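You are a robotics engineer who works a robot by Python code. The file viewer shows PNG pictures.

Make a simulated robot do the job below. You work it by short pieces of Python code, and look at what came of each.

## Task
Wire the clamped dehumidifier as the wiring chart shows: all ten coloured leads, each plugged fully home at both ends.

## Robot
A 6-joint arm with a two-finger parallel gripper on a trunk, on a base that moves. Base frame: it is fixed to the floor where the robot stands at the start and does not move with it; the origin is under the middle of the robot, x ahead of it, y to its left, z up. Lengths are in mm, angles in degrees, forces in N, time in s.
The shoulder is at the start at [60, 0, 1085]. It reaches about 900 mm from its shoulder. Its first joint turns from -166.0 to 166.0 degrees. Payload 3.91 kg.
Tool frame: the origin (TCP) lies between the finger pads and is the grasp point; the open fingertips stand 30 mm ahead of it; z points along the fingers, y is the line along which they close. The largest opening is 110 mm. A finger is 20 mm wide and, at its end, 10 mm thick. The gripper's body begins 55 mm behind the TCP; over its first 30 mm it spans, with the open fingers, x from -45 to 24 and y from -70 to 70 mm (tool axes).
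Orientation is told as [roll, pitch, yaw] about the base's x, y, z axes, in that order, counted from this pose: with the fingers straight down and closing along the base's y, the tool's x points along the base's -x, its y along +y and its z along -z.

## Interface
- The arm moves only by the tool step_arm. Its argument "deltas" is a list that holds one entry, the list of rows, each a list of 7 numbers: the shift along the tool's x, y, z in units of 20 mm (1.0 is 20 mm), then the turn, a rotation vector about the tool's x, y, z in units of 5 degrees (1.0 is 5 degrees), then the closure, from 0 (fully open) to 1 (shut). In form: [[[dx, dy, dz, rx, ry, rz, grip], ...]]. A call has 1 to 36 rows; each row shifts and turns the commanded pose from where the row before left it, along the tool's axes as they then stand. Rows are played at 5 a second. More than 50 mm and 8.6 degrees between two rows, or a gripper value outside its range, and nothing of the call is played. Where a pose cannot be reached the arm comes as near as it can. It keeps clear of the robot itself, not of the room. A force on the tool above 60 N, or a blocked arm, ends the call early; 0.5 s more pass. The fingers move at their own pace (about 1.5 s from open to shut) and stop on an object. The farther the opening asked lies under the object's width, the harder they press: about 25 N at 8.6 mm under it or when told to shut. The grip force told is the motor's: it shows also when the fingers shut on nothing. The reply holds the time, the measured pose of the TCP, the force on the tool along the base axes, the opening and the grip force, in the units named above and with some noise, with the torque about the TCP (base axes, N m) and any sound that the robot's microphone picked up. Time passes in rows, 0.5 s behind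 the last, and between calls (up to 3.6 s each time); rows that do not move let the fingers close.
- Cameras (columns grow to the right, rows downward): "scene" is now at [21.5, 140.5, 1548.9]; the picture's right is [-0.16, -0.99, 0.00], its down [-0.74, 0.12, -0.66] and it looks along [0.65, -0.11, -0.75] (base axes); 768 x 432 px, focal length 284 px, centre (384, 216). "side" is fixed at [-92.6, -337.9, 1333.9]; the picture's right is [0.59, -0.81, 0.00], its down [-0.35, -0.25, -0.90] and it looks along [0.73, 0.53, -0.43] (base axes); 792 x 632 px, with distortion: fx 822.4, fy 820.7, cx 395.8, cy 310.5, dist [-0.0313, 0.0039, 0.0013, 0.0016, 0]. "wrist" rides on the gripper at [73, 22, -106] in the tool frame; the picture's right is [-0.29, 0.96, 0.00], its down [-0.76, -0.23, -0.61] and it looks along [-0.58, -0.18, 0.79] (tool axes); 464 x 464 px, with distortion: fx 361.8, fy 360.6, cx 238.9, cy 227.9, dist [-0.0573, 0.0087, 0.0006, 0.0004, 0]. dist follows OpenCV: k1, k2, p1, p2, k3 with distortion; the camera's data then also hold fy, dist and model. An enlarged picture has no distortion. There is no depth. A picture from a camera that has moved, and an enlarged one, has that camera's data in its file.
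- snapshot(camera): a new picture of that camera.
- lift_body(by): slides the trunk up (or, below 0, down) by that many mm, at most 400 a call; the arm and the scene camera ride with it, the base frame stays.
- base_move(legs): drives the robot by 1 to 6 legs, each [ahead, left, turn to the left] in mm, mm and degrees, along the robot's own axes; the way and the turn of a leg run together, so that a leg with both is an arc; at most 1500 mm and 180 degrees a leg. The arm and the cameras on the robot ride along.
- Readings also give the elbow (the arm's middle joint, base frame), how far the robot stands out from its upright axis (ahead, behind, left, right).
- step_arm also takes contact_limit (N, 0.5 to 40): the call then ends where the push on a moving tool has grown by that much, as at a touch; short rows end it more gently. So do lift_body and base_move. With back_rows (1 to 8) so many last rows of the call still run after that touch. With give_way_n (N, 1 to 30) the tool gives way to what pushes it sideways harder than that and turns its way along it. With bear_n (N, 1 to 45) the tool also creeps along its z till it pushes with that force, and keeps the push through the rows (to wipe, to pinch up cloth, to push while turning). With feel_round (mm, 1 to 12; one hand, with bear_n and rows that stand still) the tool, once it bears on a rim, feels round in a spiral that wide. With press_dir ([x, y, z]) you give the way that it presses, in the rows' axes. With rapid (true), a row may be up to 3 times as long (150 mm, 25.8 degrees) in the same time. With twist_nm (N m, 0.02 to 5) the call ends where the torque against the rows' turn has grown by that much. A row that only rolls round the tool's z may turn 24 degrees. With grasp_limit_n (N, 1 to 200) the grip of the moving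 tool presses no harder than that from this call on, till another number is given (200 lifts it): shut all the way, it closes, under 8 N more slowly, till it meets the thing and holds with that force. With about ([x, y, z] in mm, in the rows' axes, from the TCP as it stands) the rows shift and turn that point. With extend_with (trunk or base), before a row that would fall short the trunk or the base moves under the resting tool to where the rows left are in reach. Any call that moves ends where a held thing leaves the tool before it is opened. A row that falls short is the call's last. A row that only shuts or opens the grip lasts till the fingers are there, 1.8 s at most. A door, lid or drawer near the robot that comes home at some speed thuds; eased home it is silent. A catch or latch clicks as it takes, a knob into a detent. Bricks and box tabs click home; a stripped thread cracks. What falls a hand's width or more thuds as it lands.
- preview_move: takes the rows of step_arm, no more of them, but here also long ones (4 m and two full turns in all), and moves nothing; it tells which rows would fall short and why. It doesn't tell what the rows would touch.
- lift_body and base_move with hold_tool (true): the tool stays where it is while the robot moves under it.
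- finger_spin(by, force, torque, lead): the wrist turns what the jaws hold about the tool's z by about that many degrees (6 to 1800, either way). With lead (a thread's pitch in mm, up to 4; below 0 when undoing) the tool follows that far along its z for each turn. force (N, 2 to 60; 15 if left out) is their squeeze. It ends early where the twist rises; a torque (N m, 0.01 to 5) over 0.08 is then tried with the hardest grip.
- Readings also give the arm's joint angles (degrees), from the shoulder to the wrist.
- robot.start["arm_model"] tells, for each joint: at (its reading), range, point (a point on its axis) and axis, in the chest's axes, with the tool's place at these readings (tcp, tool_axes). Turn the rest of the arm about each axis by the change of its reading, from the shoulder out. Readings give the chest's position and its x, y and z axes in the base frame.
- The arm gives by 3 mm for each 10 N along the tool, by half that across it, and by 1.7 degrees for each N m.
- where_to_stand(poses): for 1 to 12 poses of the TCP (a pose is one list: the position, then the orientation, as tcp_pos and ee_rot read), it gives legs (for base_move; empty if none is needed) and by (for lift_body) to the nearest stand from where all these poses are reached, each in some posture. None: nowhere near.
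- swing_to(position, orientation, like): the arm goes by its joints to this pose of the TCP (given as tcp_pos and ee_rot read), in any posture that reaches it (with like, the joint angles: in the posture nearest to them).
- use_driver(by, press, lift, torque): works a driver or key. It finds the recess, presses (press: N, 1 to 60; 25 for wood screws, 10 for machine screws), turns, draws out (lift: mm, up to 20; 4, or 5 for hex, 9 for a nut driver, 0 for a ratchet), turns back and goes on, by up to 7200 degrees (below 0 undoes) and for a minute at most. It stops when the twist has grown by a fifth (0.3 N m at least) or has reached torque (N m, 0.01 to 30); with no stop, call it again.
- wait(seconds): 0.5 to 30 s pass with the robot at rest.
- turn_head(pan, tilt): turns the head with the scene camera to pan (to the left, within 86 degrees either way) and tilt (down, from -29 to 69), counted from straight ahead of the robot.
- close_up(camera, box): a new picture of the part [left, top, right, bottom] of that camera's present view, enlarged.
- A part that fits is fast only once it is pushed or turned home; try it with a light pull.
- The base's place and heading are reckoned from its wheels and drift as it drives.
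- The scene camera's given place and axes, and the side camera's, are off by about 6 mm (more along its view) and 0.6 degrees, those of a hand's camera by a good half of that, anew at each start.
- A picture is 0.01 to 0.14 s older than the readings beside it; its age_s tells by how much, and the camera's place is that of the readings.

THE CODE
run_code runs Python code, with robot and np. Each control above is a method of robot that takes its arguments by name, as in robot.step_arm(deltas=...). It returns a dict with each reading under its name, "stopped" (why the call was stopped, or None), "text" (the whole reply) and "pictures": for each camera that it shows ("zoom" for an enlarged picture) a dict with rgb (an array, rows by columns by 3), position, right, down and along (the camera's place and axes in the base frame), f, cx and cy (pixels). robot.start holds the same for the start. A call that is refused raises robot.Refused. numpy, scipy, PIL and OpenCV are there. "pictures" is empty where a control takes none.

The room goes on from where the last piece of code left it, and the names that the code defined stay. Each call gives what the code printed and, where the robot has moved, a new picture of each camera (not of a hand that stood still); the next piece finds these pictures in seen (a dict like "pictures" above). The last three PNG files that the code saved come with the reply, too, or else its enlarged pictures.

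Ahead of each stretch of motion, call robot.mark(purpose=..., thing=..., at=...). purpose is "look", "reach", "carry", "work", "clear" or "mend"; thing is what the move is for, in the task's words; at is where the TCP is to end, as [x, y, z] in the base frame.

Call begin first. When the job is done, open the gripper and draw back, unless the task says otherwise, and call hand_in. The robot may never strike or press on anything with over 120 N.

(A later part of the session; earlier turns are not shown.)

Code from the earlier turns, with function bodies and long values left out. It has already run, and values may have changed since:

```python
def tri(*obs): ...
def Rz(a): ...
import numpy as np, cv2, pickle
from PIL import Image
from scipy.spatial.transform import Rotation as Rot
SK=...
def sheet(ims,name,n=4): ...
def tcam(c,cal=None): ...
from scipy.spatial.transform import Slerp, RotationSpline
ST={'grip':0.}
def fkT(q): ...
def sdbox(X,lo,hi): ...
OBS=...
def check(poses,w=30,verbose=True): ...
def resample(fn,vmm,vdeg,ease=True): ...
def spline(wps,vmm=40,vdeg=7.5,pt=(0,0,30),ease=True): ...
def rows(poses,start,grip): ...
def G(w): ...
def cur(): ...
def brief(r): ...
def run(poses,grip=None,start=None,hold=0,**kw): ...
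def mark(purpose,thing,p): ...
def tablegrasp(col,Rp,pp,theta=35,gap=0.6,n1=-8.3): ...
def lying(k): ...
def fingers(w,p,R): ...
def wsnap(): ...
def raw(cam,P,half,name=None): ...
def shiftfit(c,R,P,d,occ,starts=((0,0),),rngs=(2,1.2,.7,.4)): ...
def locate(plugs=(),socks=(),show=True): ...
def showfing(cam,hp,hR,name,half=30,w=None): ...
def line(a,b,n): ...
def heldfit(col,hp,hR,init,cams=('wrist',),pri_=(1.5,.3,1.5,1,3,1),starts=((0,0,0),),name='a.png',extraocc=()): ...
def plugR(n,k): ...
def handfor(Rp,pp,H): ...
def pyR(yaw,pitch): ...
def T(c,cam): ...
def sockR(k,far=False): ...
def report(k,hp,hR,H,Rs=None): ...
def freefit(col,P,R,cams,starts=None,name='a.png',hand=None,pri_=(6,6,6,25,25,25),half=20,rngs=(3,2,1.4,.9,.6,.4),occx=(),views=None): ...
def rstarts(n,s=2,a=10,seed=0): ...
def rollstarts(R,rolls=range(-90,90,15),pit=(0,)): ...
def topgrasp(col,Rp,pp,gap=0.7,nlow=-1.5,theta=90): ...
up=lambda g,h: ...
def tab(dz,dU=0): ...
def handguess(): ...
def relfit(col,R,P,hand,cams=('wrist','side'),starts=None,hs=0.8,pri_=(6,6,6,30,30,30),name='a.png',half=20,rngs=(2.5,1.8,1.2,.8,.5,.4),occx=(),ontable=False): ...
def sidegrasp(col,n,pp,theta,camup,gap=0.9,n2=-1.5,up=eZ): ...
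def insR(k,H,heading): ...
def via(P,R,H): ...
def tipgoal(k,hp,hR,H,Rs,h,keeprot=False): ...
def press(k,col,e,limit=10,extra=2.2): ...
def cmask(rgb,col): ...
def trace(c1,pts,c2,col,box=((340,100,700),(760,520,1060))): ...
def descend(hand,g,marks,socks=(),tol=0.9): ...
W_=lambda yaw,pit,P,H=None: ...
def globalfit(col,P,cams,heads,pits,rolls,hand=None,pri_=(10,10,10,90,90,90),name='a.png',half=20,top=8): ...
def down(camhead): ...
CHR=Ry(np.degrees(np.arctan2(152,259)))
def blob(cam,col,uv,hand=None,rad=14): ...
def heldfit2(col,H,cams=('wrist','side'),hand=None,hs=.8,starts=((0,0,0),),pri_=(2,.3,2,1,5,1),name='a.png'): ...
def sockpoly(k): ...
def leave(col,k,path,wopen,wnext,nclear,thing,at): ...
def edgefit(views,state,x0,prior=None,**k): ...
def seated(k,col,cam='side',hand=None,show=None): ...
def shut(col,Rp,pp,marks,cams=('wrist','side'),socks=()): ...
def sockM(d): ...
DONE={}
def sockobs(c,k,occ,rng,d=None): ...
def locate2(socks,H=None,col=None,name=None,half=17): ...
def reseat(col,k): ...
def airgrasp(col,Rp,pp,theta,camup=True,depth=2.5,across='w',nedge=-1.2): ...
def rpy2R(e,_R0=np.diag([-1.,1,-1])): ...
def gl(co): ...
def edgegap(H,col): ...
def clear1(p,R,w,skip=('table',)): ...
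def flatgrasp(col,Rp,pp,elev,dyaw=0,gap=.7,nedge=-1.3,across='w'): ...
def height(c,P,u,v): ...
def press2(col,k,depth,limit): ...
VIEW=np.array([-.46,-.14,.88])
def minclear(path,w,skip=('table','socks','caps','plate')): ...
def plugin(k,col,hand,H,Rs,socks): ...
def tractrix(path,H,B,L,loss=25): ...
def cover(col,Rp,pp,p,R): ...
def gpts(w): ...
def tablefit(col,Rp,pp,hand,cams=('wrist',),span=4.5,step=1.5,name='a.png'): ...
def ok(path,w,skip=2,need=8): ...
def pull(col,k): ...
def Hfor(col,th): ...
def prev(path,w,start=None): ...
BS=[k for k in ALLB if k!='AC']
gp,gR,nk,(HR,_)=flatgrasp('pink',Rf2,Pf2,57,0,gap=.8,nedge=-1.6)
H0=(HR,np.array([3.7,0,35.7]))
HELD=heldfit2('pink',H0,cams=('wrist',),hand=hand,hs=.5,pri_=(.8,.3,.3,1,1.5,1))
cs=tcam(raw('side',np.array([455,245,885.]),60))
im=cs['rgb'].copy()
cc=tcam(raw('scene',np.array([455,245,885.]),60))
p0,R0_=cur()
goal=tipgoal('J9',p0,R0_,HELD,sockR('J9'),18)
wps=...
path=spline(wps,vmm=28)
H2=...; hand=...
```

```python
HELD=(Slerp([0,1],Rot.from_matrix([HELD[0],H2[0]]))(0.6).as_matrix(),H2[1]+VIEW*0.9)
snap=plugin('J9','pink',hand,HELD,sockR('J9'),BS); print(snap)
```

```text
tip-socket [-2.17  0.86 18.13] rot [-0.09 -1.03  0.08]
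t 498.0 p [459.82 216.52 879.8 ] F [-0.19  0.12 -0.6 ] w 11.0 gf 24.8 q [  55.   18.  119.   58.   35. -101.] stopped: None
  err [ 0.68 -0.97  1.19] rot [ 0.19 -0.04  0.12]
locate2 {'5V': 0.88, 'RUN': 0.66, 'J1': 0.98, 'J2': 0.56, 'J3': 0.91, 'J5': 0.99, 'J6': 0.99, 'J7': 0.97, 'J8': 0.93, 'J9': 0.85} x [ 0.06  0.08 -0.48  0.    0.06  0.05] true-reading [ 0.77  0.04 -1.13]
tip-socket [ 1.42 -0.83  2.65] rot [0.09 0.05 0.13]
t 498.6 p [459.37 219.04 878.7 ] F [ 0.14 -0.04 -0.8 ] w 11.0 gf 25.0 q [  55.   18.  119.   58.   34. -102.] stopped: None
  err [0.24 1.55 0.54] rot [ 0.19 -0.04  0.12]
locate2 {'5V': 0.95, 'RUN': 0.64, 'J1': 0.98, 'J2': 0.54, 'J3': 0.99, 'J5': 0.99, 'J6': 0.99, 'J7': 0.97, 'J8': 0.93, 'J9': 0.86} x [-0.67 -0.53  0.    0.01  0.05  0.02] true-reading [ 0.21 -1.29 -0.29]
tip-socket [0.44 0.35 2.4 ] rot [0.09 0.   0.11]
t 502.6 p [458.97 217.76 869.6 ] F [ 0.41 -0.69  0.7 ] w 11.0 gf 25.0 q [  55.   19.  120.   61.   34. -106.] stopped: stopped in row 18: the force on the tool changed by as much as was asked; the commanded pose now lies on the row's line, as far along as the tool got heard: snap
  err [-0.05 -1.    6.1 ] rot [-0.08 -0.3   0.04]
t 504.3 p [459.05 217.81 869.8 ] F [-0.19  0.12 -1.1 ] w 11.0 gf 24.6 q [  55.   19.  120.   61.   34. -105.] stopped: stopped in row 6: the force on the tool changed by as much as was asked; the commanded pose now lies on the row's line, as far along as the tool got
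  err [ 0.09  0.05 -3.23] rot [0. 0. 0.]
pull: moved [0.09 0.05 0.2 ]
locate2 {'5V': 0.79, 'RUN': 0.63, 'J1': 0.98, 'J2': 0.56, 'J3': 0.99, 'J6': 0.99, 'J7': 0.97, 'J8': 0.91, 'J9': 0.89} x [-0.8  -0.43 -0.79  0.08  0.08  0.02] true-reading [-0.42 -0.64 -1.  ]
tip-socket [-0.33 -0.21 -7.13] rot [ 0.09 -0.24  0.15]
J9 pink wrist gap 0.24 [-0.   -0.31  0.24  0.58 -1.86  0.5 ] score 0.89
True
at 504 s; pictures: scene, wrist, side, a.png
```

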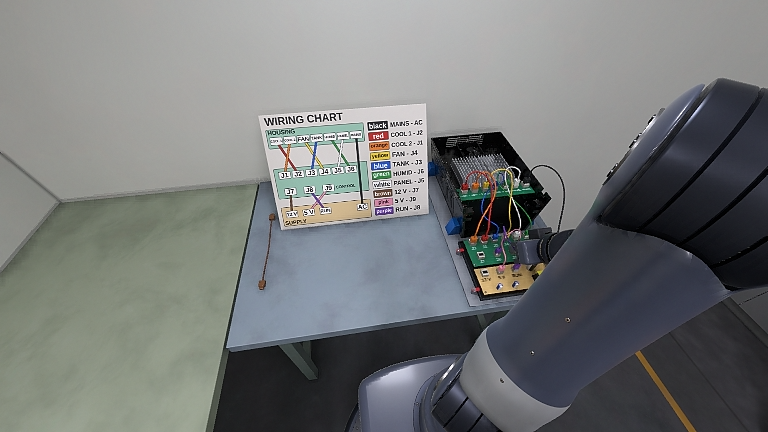

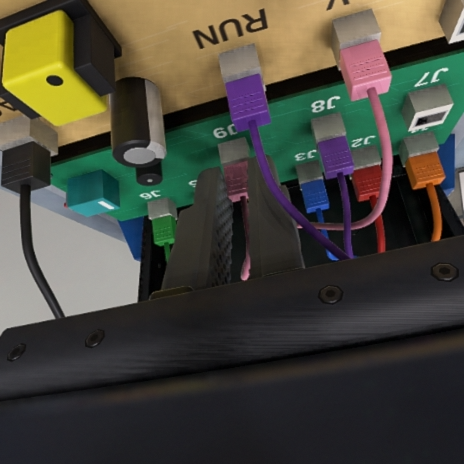

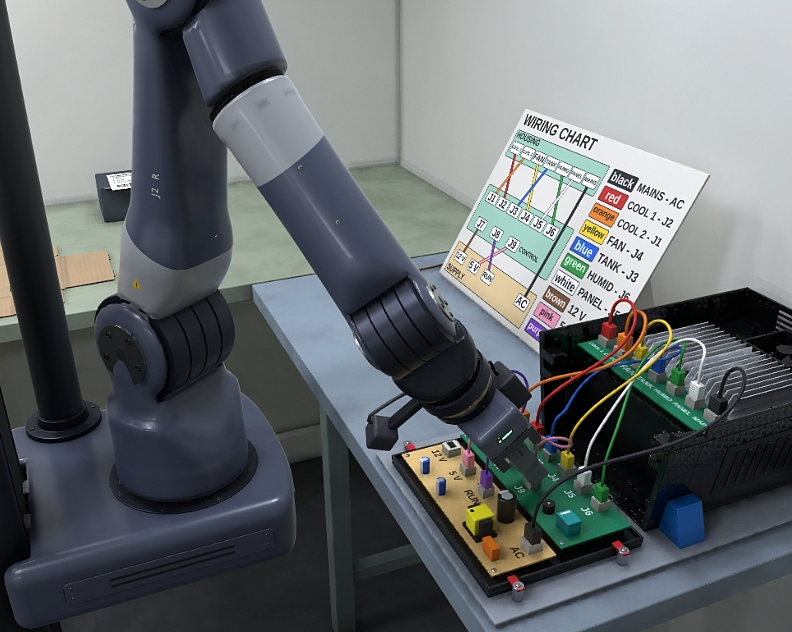

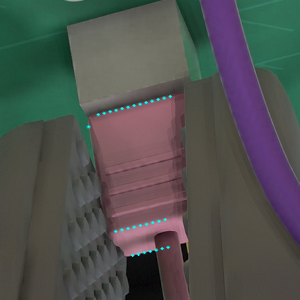

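```python
r=press2('pink','J9',0.5,11)
hand=locate2(BS,HELD,'pink'); seated('J9','pink','wrist',hand)
cs=tcam(raw('side',np.array([460,250,895.]),55)); Image.fromarray((255*(cs['rgb']/255.)**.7).astype(np.uint8)).save('b.png')
cc=tcam(raw('scene',np.array([455,255,885.]),55)); Image.fromarray(cv2.resize((255*(cc['rgb']/255.)**.7).astype(np.uint8),None,fx=1.5,fy=1.5)).save('c.png')
```

```text
t 506.1 p [458.97 217.76 869.5 ] F [ 0.79 -0.35  0.3 ] w 10.9 gf 25.4 q [  55.   19.  120.   61.   34. -106.] stopped: stopped in row 7: the force on the tool changed by as much as was asked; the commanded pose now lies on the row's line, as far along as the tool got
  err [-0.09 -0.05  5.33] rot [0. 0. 0.]
locate2 {'5V': 0.79, 'RUN': 0.66, 'J1': 0.98, 'J2': 0.56, 'J3': 0.99, 'J6': 0.99, 'J7': 0.97, 'J8': 0.9, 'J9': 0.88} x [-0.79 -0.41 -0.72  0.09  0.05  0.02] true-reading [-0.39 -0.62 -0.92]
J9 pink wrist gap 0.05 [ 0.03 -0.29  0.05  0.64 -2.27  1.05] score 0.89
at 506 s; pictures: scene, wrist, side, b.png, c.png
```

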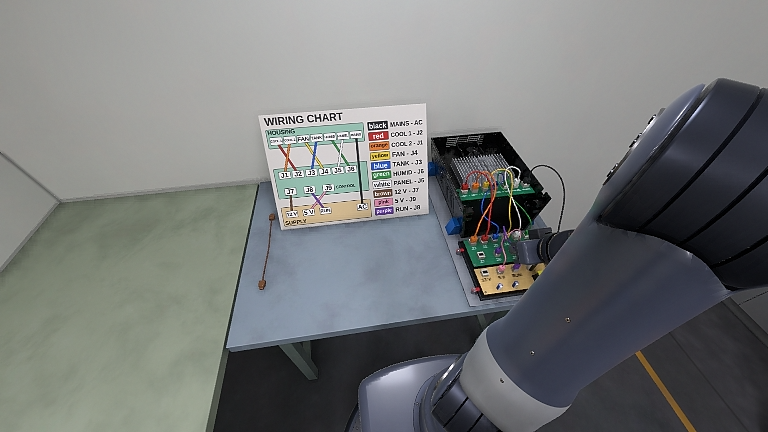

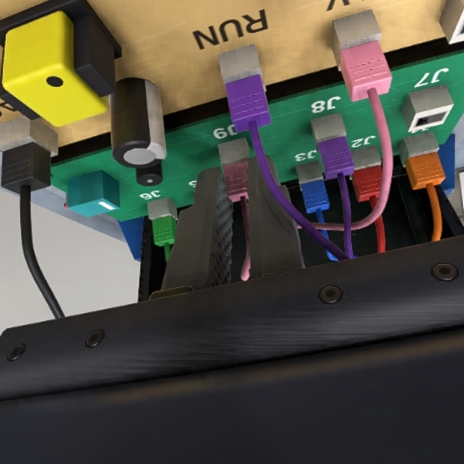

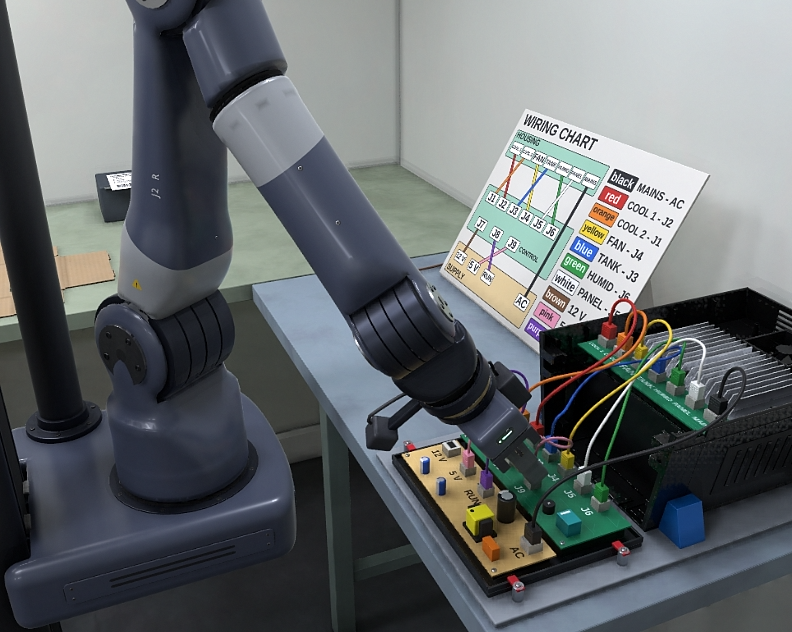

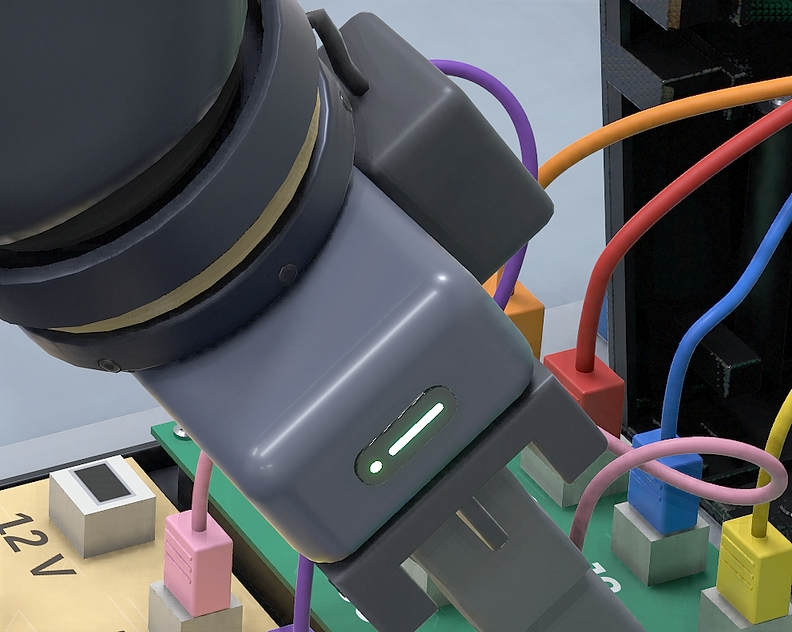

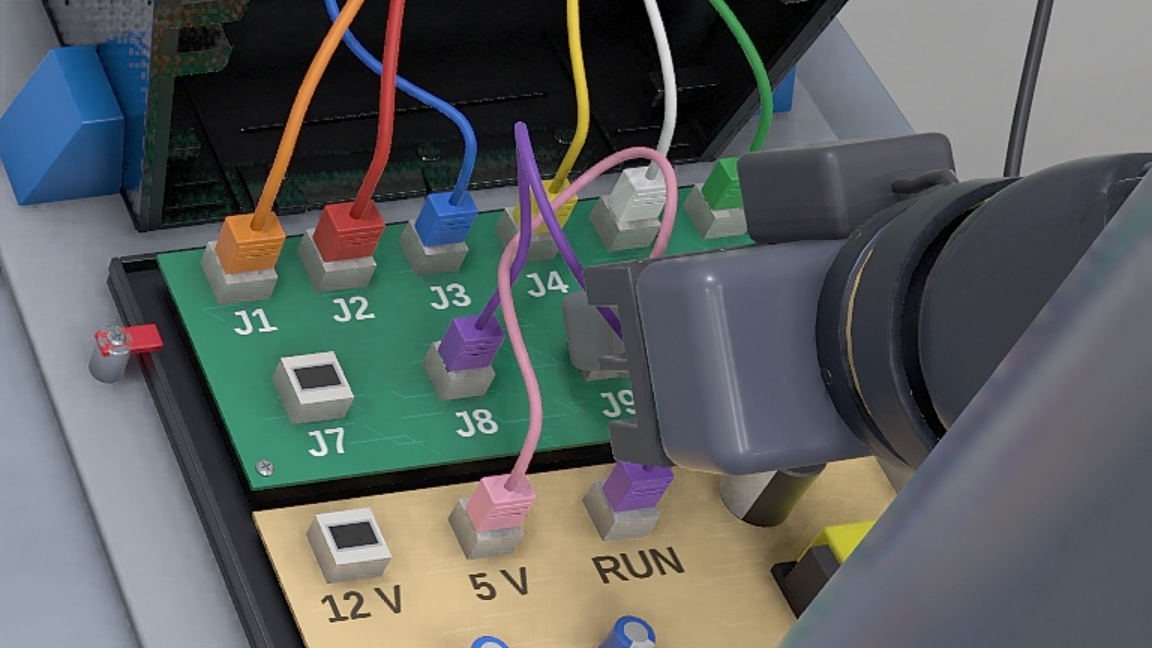

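```python
CH2=Rz(-2.0)@CHR
OBS['chart']=lambda X:sdbox((X-np.array([660,375,803.]))@CH2,(0,-3,-5),(18,427,300))
Rp,pp=lying('brownA'); gp,gR,nk,(HR,_)=flatgrasp('brown',Rp,pp,45,0,gap=.6,nedge=-1.4); print(nk,clear1(gp,gR,22),cover('brown',Rp,pp,gp,gR))
HV=(HR,gR.T@(pp-gp))
p0,R0_=cur()
pre=(gp+[0,0,15]-5*gR[:,2],gR)
a=(p0-20*R0_[:,2]+[0,0,9],R0_)
path=line((p0,R0_),a,2)+spline([a,(a[0]+[-3,-8,34],R0_),W_(178,72,[470,250,965],HV),W_(178,48,[480,480,940],HV),W_(178,14,[500,760,868],HV),pre],vmm=42)
if ok(path,22) and prev(path,22):
    r=leave('pink','J9',path,16,22,4,'brown lead, near plug',gp)
    hand=handguess()
    Rn,Pn,hp,hR=relfit('brown',Rp,pp,hand,cams=('wrist','side'),pri_=(.5,.5,.1,.3,.3,1),hs=1.,starts=rstarts(3,1.5,0),rngs=(2.5,1.5,1.,.6,.4))
    print(hp-ST['p'],Pn-pp); showfing('side',hp,hR,'b.png')
    sheet([seated(k,DONE[k],'side') for k in ('J9','5V','RUN','J8')],'c.png',4)
```

```text
(np.float64(-12.849999999999977), np.float64(-3.8999999999999773)) {'chart': (22.3, 'wrist')} 49
22 rows; q end [-37.  66.  44.  27. 107.  37.] margin 8 max dq [10.  9. 10. 12.  6. 18.] J6 [ 35. 107.] {'table': (19.1, 'tip', 21), 'chart': (28.3, 'wrist', 21), 'boards': (24.9, 'tip', 0), 'caps': (20.7, 'tip', 0), 'socks': (7.1, 'tip', 0)}
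clear 28.3
every row is in reach
t 508.6 p [444.92 211.66 933.  ] F [-0.16 -0.32 -0.2 ] w 16.0 gf 0.1 q [ 58.  10. 116.  46.  43. -89.] stopped: None
  err [ 0.63  1.25 -1.42] rot [ 0.15  0.04 -0.55]
t 513.5 p [537.76 833.98 843.3 ] F [ 0.03 -1.03  0.2 ] w 22.0 gf 0.1 q [-37.  66.  44.  27. 107.  37.] stopped: None
  err [ 3.26  0.78 -3.02] rot [-0.22 -0.09 -0.37]
plug [504.1  834.04 803.41] ypr [178.45   0.41  -0.29] hand shift [ 0.75 -0.11  1.16] score [0.8  0.85] [1.65, 1.65, 0.93]
[ 1.6  -0.14  0.22] [0.12 0.03 0.01]
J9 pink side gap -0.39 [ 0.2  -0.07 -0.39  1.12 -0.39  1.79] score 0.90
5V pink side gap -0.41 [ 0.13 -0.07 -0.41  0.77 -0.57  1.16] score 0.89
RUN purple side gap -0.39 [ 0.11 -0.06 -0.39 -0.6   2.08  0.26] score 0.88
J8 purple side gap 0.06 [-0.14  0.04  0.06  0.73 -0.16  1.22] score 0.91
at 513 s; pictures: scene, wrist, side, a.png, b.png, c.png
```

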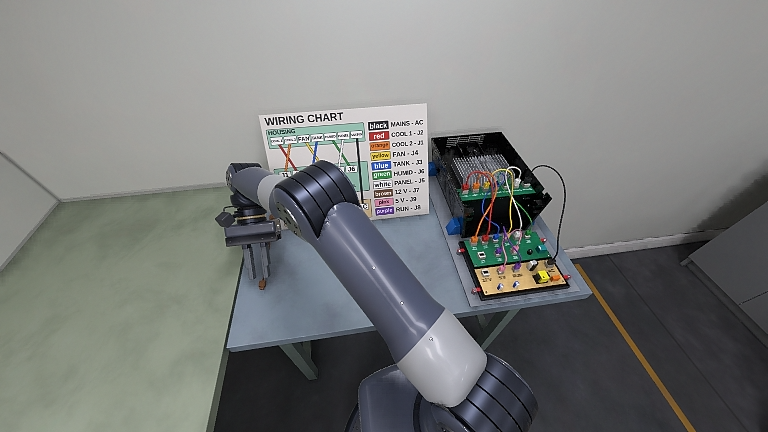

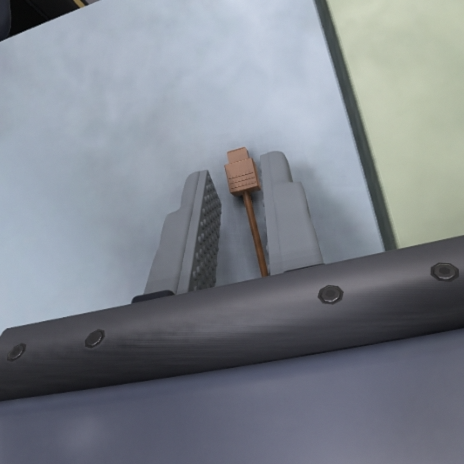

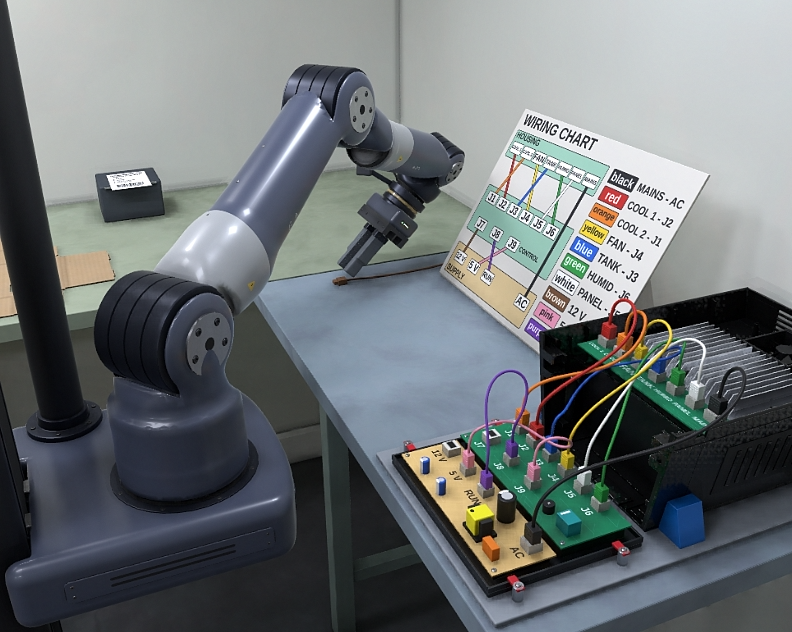

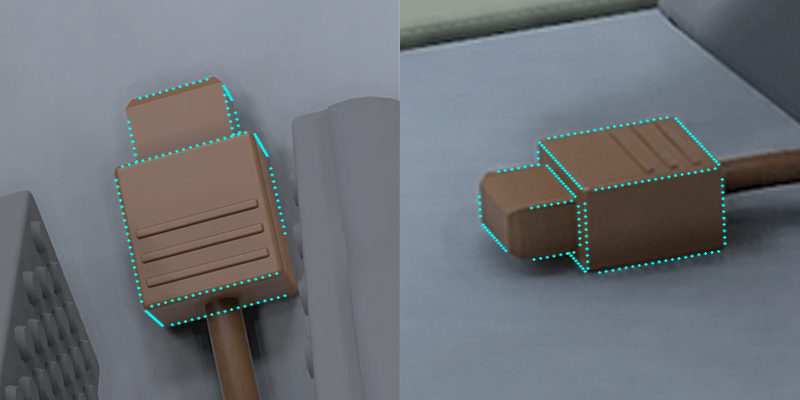

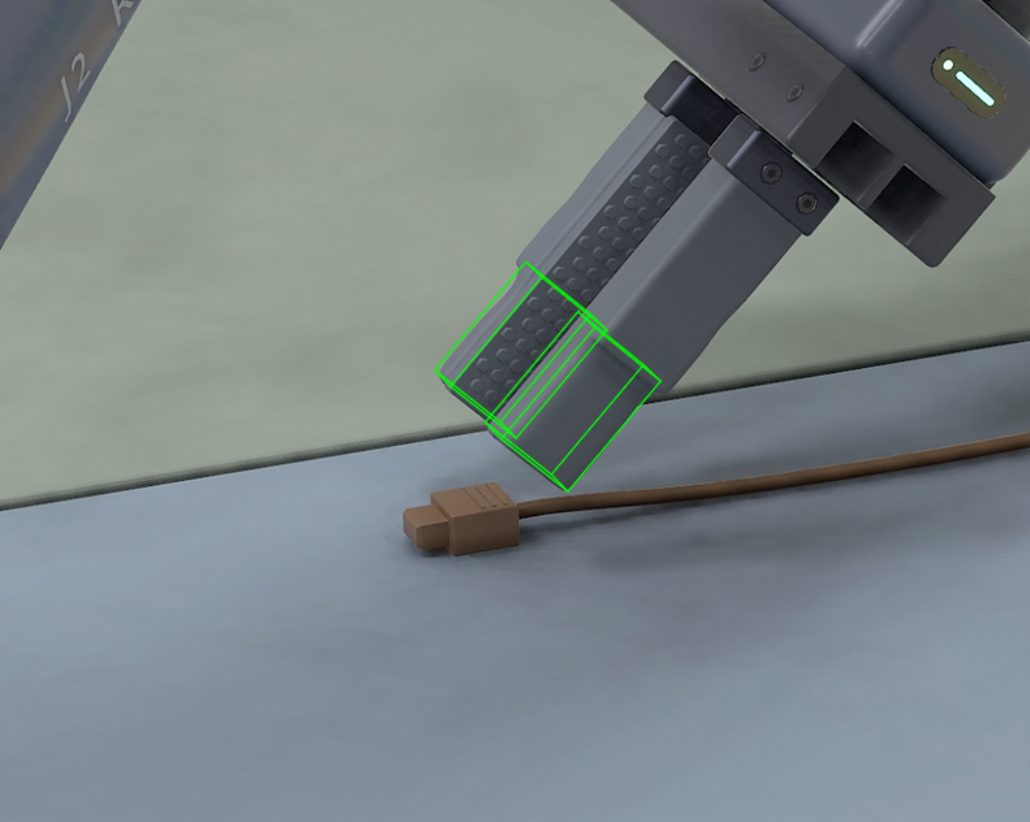

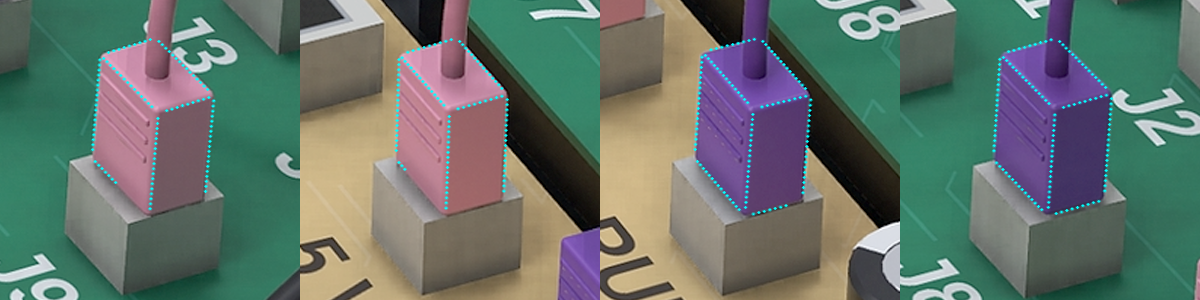

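```python
hp=hp+hR@VIEW*1.2
hp,hR,e=descend((hp,hR),(gp,gR),['brownA'])
H0=(HR,hR.T@(pp-hp)); print('plug in tool',H0[1],'planned',gR.T@(pp-gp)); edgegap(H0,'brown'); showfing('side',hp,hR,'b.png',half=20)
```

```text
t 515.4 p [530.66 831.64 829.3 ] F [ 0.17 -0.48  0.5 ] w 22.0 gf 0.1 q [-37.  66.  46.  27. 104.  36.] stopped: None
  err [-0.31 -1.65  1.82] rot [ 0.29  0.39 -0.36]
used ['brownA'] res 0.012212227291854552 true-reading [0.31 1.43 0.16] [0.03 0.02 0.21]
off [-0.   -0.23  1.67] in tool [ 1.18 -0.23 -1.19]
plug in tool [ 0.39  0.01 37.52] planned [ 1.84 -0.   36.33]
finger end stands 3.1 behind the plug face
at 515 s; pictures: scene, wrist, side, b.png
```

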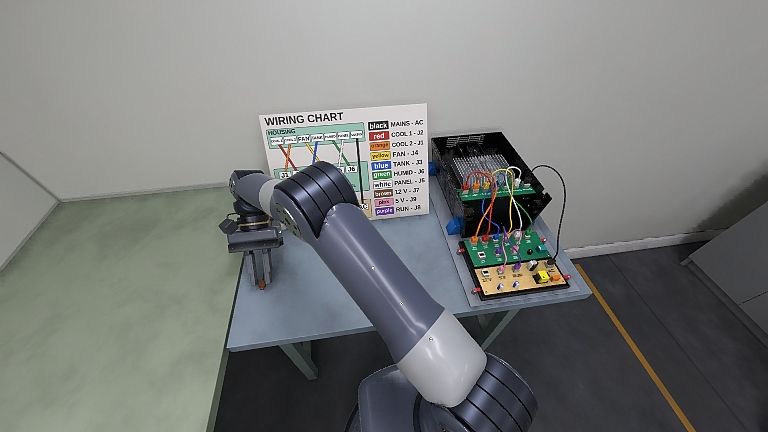

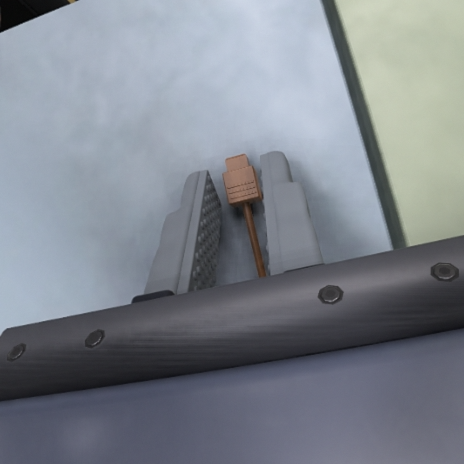

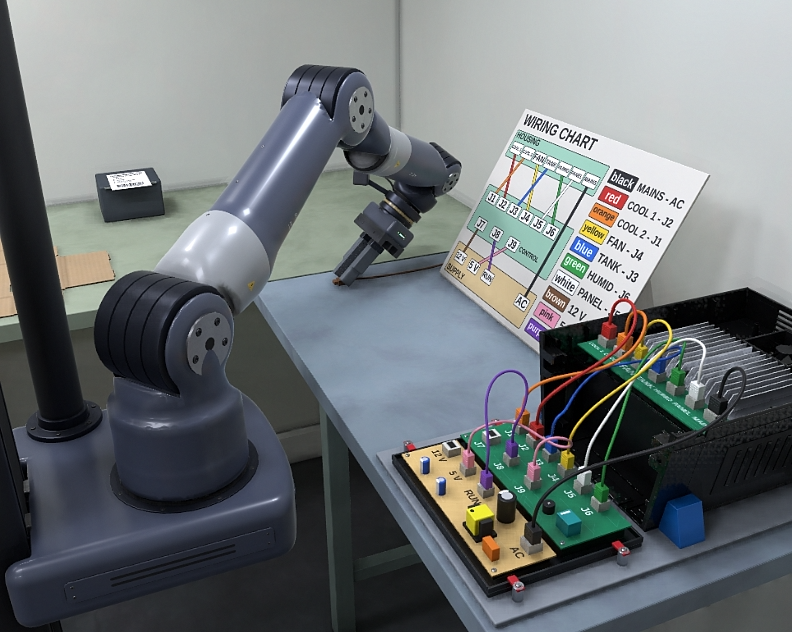

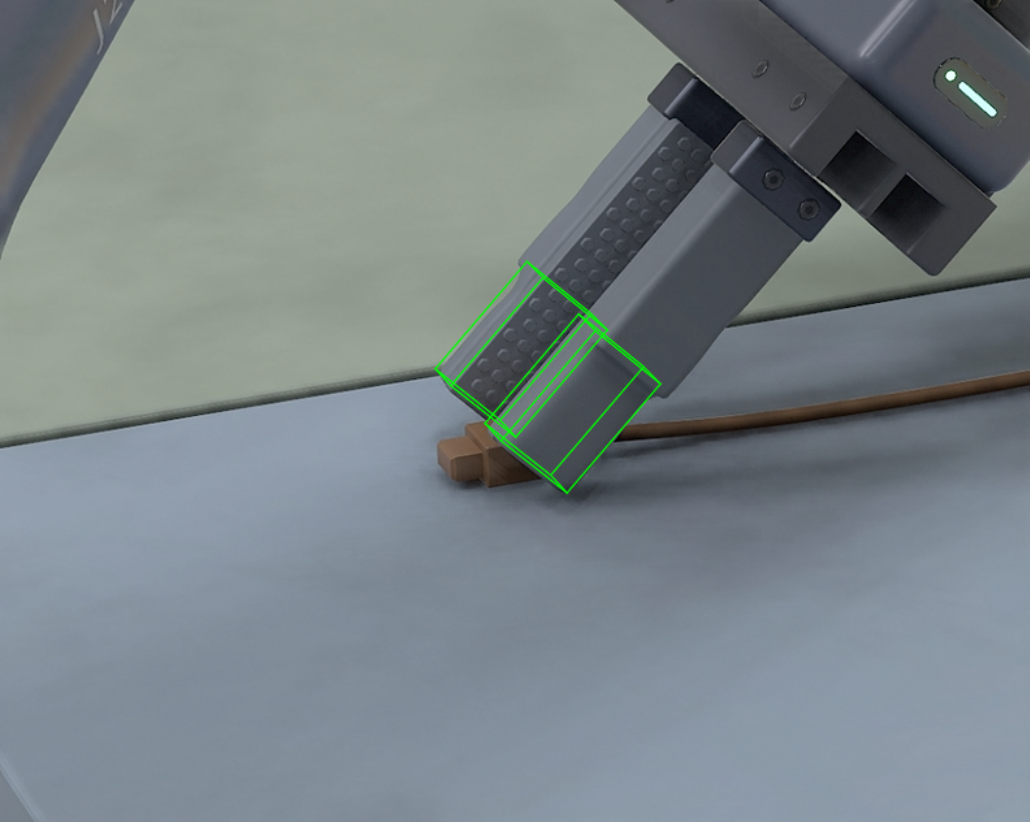

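```python
tg=(hp+np.array([-0.2,0,-0.9]),hR)
r=run([tg]*5,1.0,start=(hp,hR))
H0=(HR,gR.T@(pp-gp)); H0[1][1]=0
hand=handguess()
HELD=heldfit2('brown',H0,hand=hand,hs=1.,pri_=(1.5,.3,.6,1,2,1),starts=((0,0,0),(1.5,0,0),(-1.5,0,0)))
edgegap(HELD,'brown'); showfing('side',*hand,'b.png',half=20)
p0,R0_=cur()
goal=tipgoal('J7',p0,R0_,HELD,sockR('J7'),15)
wps=[(p0,R0_),W_(180,6,[490,833,820]),W_(196,20,[435,780,838]),W_(218,36,[412,620,850]),W_(222,50,[418,450,860]),W_(205,74,[445,345,868]),W_(181,89,[473,305,866]),goal]
path=spline(wps,vmm=34)
print(tractrix([(p0,R0_)]+path,HELD,(717,830),198))
print(ok(path,14),prev(path+[tipgoal('J7',p0,R0_,HELD,sockR('J7'),-8)],0))
```

```text
t 516.8 p [531.02 831.62 829.4 ] F [ 0.41 -0.11  2.9 ] w 13.2 gf 24.6 q [-37.  66.  46.  27. 105.  36.] stopped: None
  err [ 0.25 -1.45  0.84] rot [-0.1   0.09  0.46]
held [ 1.59  0.28 36.39] theta 44.8 x [-0.14 -0.28 -0.23  0.24  0.15  0.01 -0.7   0.43 -0.94] score [0.9 0.8] [1.7, 1.7]
finger end stands 1.6 behind the plug face
[[706, 830], [687, 830], [658, 830], [631, 827], [611, 823], [594, 817], [576, 808], [557, 795], [540, 778], [523, 759], [508, 737], [494, 711], [482, 684], [472, 656], [464, 626], [457, 595], [452, 564], [450, 537], [449, 515], [449, 499], [449, 487], [450, 477], [451, 467], [451, 460], [452, 459]]
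25 rows; q end [  48.    9.  134.   85.   32. -122.] margin 12 max dq [12.  7.  9. 10.  6. 13.] J6 [ 32. 103.] {'table': (9.2, 'tip', 0), 'boards': (31.0, 'tip', 24), 'socks': (18.8, 'tip', 24)}
clear 31.0
every row is in reach
True True
at 517 s; pictures: scene, wrist, side, a.png, b.png
```

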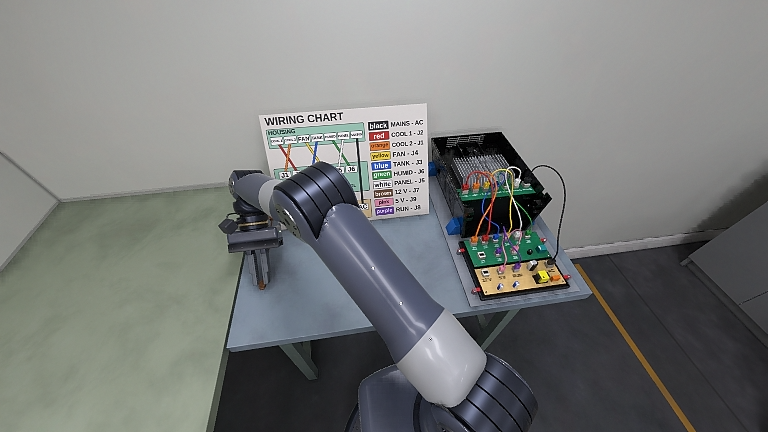

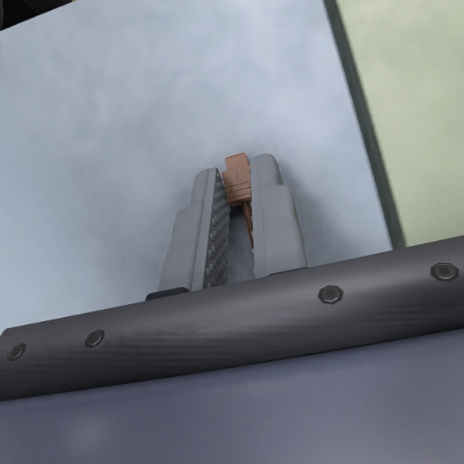

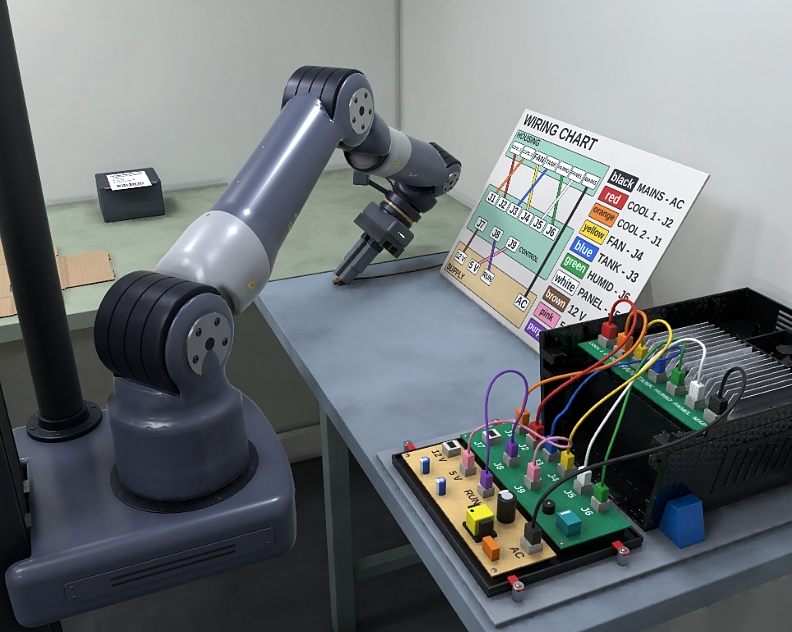

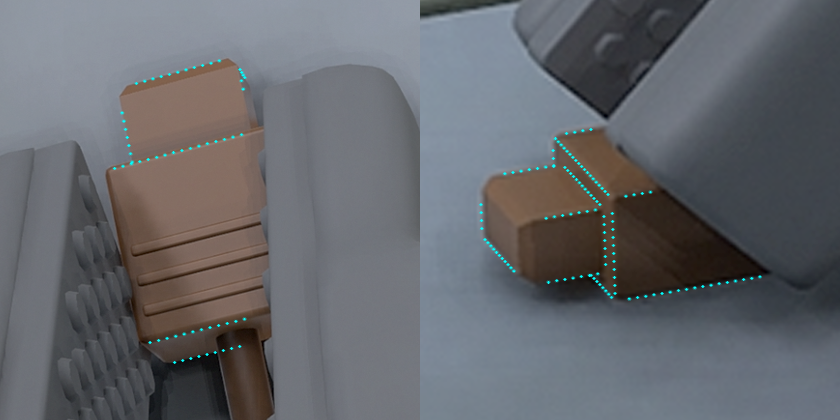

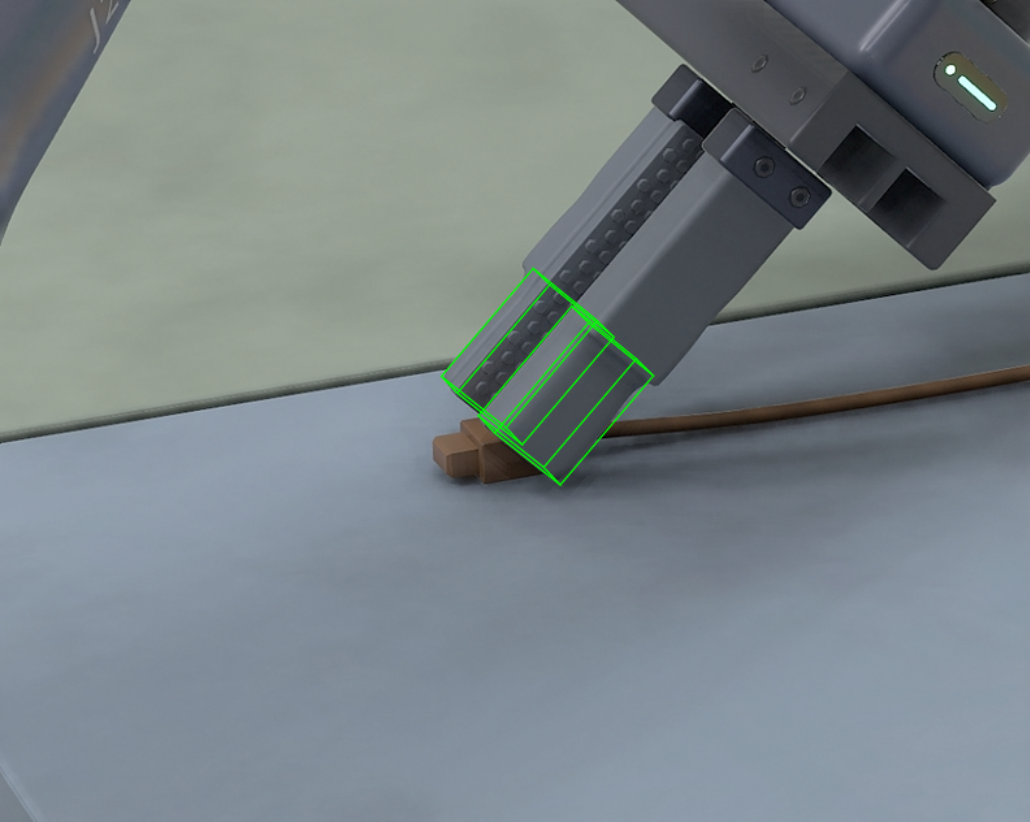

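```python
import inspect
print(cur()); print(goal); print(len(path)); print(HELD)
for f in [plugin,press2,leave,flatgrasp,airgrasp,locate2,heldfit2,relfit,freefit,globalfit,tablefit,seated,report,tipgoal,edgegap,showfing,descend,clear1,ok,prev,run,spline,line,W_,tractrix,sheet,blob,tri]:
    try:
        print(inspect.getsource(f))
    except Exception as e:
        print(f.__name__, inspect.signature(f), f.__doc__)
```

```text
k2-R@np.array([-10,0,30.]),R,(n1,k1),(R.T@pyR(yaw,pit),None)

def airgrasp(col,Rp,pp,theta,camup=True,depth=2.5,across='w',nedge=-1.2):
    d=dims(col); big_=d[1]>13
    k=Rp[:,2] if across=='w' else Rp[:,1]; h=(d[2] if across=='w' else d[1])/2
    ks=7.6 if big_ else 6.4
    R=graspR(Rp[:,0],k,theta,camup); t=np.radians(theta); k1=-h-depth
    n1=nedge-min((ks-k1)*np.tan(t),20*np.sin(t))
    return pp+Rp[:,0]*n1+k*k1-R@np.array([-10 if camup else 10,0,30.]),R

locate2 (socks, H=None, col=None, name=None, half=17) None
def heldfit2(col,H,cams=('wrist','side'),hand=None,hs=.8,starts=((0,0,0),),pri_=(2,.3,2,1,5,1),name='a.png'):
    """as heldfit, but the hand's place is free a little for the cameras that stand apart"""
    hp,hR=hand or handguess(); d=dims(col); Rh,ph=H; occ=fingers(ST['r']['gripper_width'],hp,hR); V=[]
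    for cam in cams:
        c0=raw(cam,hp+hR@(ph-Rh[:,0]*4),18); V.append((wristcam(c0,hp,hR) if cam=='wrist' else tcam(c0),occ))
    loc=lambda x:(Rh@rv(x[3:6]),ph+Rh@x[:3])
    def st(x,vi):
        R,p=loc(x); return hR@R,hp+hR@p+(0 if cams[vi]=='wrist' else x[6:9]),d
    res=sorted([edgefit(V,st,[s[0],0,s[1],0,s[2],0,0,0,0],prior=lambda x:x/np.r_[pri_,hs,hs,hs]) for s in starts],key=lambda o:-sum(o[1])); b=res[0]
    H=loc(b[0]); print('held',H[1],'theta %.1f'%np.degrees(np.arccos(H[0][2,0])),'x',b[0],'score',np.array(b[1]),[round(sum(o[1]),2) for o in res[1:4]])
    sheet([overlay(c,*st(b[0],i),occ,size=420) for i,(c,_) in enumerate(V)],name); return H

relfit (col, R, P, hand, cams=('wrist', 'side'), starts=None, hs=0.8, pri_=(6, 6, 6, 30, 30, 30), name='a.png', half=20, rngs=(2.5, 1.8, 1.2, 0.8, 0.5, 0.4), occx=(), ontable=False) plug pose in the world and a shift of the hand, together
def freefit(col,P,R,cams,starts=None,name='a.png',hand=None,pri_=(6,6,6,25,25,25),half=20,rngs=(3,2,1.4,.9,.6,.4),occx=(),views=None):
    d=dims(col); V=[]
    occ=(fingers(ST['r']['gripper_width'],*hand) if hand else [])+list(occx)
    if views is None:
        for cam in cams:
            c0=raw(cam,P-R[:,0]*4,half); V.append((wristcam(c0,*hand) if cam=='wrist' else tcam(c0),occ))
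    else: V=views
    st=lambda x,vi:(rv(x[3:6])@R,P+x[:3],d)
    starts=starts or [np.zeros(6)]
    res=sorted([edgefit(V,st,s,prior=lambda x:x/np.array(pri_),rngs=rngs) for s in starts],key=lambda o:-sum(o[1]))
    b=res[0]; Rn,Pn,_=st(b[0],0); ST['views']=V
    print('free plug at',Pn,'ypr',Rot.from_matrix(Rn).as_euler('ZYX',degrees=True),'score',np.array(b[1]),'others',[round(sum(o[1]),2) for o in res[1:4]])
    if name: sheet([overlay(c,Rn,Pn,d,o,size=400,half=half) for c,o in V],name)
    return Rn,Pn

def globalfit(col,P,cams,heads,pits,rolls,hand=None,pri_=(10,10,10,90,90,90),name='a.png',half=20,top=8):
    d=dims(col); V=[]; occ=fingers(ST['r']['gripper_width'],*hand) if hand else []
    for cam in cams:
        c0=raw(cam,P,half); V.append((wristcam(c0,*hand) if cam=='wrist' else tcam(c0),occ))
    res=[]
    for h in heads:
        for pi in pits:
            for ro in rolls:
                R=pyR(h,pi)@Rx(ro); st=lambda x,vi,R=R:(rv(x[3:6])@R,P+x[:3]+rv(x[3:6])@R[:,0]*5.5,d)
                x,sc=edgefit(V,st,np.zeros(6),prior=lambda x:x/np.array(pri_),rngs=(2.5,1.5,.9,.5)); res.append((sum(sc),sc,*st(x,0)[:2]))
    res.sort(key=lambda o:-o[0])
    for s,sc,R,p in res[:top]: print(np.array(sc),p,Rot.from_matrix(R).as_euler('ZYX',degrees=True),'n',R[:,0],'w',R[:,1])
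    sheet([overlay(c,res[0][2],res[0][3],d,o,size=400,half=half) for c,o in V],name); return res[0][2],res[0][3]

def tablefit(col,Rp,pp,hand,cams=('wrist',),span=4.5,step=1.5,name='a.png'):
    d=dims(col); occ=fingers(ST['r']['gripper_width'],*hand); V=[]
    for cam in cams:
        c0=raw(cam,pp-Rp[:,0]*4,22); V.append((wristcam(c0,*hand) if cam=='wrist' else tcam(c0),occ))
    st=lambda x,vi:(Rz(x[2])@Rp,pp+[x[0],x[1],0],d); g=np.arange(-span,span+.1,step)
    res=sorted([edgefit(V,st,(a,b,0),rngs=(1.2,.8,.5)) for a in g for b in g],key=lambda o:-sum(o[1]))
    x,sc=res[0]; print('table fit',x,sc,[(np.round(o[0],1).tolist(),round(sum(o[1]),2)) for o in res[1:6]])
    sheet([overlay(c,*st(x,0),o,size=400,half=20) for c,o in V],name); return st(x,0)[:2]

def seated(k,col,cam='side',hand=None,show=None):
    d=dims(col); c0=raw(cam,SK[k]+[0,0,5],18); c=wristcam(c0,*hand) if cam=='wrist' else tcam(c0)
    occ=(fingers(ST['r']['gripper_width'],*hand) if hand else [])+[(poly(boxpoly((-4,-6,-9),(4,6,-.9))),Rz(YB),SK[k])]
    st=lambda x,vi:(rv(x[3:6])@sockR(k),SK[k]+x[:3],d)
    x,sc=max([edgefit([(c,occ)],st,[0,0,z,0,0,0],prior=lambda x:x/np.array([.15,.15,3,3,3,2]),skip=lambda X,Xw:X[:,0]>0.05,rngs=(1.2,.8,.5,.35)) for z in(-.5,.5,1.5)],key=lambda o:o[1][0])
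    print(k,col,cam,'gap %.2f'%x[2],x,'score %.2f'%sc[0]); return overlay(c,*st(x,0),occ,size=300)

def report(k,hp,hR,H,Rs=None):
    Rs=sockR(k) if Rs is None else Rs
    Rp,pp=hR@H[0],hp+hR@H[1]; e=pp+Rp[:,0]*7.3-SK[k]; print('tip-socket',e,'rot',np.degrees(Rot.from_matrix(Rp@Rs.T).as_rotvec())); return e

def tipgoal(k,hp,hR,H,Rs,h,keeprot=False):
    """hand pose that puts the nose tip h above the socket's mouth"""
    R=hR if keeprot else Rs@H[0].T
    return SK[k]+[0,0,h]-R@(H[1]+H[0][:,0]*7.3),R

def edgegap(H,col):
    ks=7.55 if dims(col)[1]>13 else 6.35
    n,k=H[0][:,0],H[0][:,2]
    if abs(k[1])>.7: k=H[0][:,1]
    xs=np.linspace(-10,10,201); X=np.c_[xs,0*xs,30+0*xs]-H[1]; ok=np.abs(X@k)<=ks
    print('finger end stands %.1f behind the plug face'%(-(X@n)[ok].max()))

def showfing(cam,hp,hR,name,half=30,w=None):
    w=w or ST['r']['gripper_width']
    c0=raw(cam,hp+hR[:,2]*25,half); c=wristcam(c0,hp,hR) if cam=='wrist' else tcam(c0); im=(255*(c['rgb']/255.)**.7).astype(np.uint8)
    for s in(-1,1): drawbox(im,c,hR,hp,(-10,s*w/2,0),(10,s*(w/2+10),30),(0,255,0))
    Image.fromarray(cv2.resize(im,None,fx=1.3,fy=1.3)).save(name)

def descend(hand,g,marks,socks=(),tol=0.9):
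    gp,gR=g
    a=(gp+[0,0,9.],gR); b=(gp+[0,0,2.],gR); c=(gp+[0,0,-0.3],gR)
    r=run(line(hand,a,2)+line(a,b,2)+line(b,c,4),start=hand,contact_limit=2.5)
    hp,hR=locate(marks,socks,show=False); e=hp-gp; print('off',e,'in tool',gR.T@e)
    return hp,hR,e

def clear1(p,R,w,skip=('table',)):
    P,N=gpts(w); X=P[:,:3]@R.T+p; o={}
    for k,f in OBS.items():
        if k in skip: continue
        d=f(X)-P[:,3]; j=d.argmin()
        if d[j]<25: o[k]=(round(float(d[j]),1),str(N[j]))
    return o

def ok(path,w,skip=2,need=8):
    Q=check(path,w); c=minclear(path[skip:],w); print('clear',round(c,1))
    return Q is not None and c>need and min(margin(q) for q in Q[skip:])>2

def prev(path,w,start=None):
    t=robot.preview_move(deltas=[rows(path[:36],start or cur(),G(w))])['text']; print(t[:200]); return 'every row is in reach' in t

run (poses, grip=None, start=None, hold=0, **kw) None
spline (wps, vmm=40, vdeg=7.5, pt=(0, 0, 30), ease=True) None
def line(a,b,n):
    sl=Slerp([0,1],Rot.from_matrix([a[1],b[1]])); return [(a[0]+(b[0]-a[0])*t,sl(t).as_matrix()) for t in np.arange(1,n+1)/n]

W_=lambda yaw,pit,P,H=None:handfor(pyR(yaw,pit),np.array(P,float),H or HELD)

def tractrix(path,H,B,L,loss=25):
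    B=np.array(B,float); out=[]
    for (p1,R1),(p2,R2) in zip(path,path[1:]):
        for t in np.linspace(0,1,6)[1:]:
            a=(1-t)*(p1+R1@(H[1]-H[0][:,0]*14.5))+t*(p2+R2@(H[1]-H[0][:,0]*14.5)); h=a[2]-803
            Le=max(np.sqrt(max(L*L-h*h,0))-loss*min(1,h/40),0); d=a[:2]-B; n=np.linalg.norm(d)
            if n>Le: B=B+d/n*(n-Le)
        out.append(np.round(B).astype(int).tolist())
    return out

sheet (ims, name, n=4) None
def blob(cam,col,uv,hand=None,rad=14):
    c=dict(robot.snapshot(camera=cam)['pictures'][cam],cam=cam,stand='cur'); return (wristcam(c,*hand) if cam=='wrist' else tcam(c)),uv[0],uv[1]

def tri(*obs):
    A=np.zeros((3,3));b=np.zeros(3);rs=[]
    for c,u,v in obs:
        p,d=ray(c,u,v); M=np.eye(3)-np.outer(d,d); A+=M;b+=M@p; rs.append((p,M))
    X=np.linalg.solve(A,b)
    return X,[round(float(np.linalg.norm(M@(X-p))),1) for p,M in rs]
at 517 s; pictures: none, as the robot has not moved
```

```python
print(cur()); print(goal); print(len(path)); print(HELD)
for p,R in path: print(np.round(p,1), np.round(R[:,2],2))
```

```text
(array([531.02, 831.62, 829.4 ]), array([[-0.7 ,  0.02, -0.71],
       [ 0.01,  1.  ,  0.02],
       [ 0.71,  0.  , -0.7 ]]))
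(array([454.95, 301.46, 886.37]), array([[-0.71,  0.02,  0.71],
       [ 0.02,  1.  , -0.02],
       [-0.71,  0.  , -0.71]]))
25
(array([[ 0.71,  0.  ,  0.71],
       [-0.  , -1.  ,  0.  ],
       [ 0.71, -0.  , -0.71]]), array([ 1.59,  0.28, 36.39]))
[525.  832.2 836.9] [-0.68  0.01 -0.73]
[512.  832.6 848.6] [-0.62  0.   -0.78]
[487.7 822.8 858.9] [-0.54 -0.04 -0.84]
[465.3 803.6 865.6] [-0.47 -0.08 -0.88]
[450.3 782.2 870.7] [-0.4  -0.12 -0.91]
[439.8 754.2 875.1] [-0.33 -0.13 -0.93]
[431.5 722.7 878.3] [-0.27 -0.14 -0.95]
[425.2 690.6 880.9] [-0.22 -0.13 -0.97]
[420.6 658.3 883.2] [-0.17 -0.11 -0.98]
[418.1 625.7 885.6] [-0.13 -0.1  -0.99]
[417.2 593.  887.9] [-0.09 -0.08 -0.99]
[416.9 560.3 889.9] [-0.07 -0.05 -1.  ]
[416.9 527.6 891.9] [-0.04 -0.03 -1.  ]
[417.  494.9 893.7] [-0.01  0.   -1.  ]
[417.2 462.2 895.6] [ 0.04  0.04 -1.  ]
[417.6 429.5 897.6] [ 0.1   0.09 -0.99]
[420.3 397.3 899.6] [ 0.19  0.14 -0.97]
[424.1 370.  900.9] [ 0.28  0.18 -0.94]
[428.1 348.7 901.2] [ 0.37  0.2  -0.9 ]
[431.5 333.8 900.2] [ 0.46  0.2  -0.86]
[434.4 323.3 898.8] [ 0.54  0.18 -0.82]
[437.9 315.4 897.1] [ 0.61  0.13 -0.78]
[443.6 308.6 895. ] [ 0.67  0.06 -0.74]
[449.4 303.9 893.1] [ 0.69  0.01 -0.72]
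[454.9 301.5 886.4] [ 0.71 -0.02 -0.71]
at 517 s; pictures: none, as the robot has not moved
```

```python
mark('carry','brown plug to J7',goal[0]); r=run(path,1.0,hold=1)
hand=locate2(BS,HELD,'brown')
HELD=heldfit2('brown',HELD,hand=hand,hs=.2)
report('J7',*hand,HELD)
```

```text
t 522.3 p [448.98 300.26 886.  ] F [-0.05 -0.5  -0.5 ] w 13.2 gf 24.6 q [  49.    8.  135.   85.   32. -123.] stopped: None
  err [-5.97 -1.2  -0.37] rot [-0.3  -0.04 -0.24]
locate2 {'12V': 0.89, '5V': 0.65, 'RUN': 0.91, 'J1': 0.99, 'J2': 0.91, 'J3': 0.48, 'J4': 0.75, 'J5': 0.36, 'J6': 0.8, 'J7': 0.98, 'J8': 0.87, 'J9': 0.99} x [-0.59  0.44 -0.25  0.06 -0.02  0.04] true-reading [ 0.41  1.03 -0.24]
held [ 1.28  0.24 36.96] theta 43.1 x [ 0.19  0.03 -0.61 -0.27  1.74  0.01  1.16 -0.1  -0.33] score [0.92 0.77] []
tip-socket [-4.68 -0.54 14.24] rot [-0.41 -1.82  0.05]
at 522 s; pictures: scene, wrist, side, a.png
```

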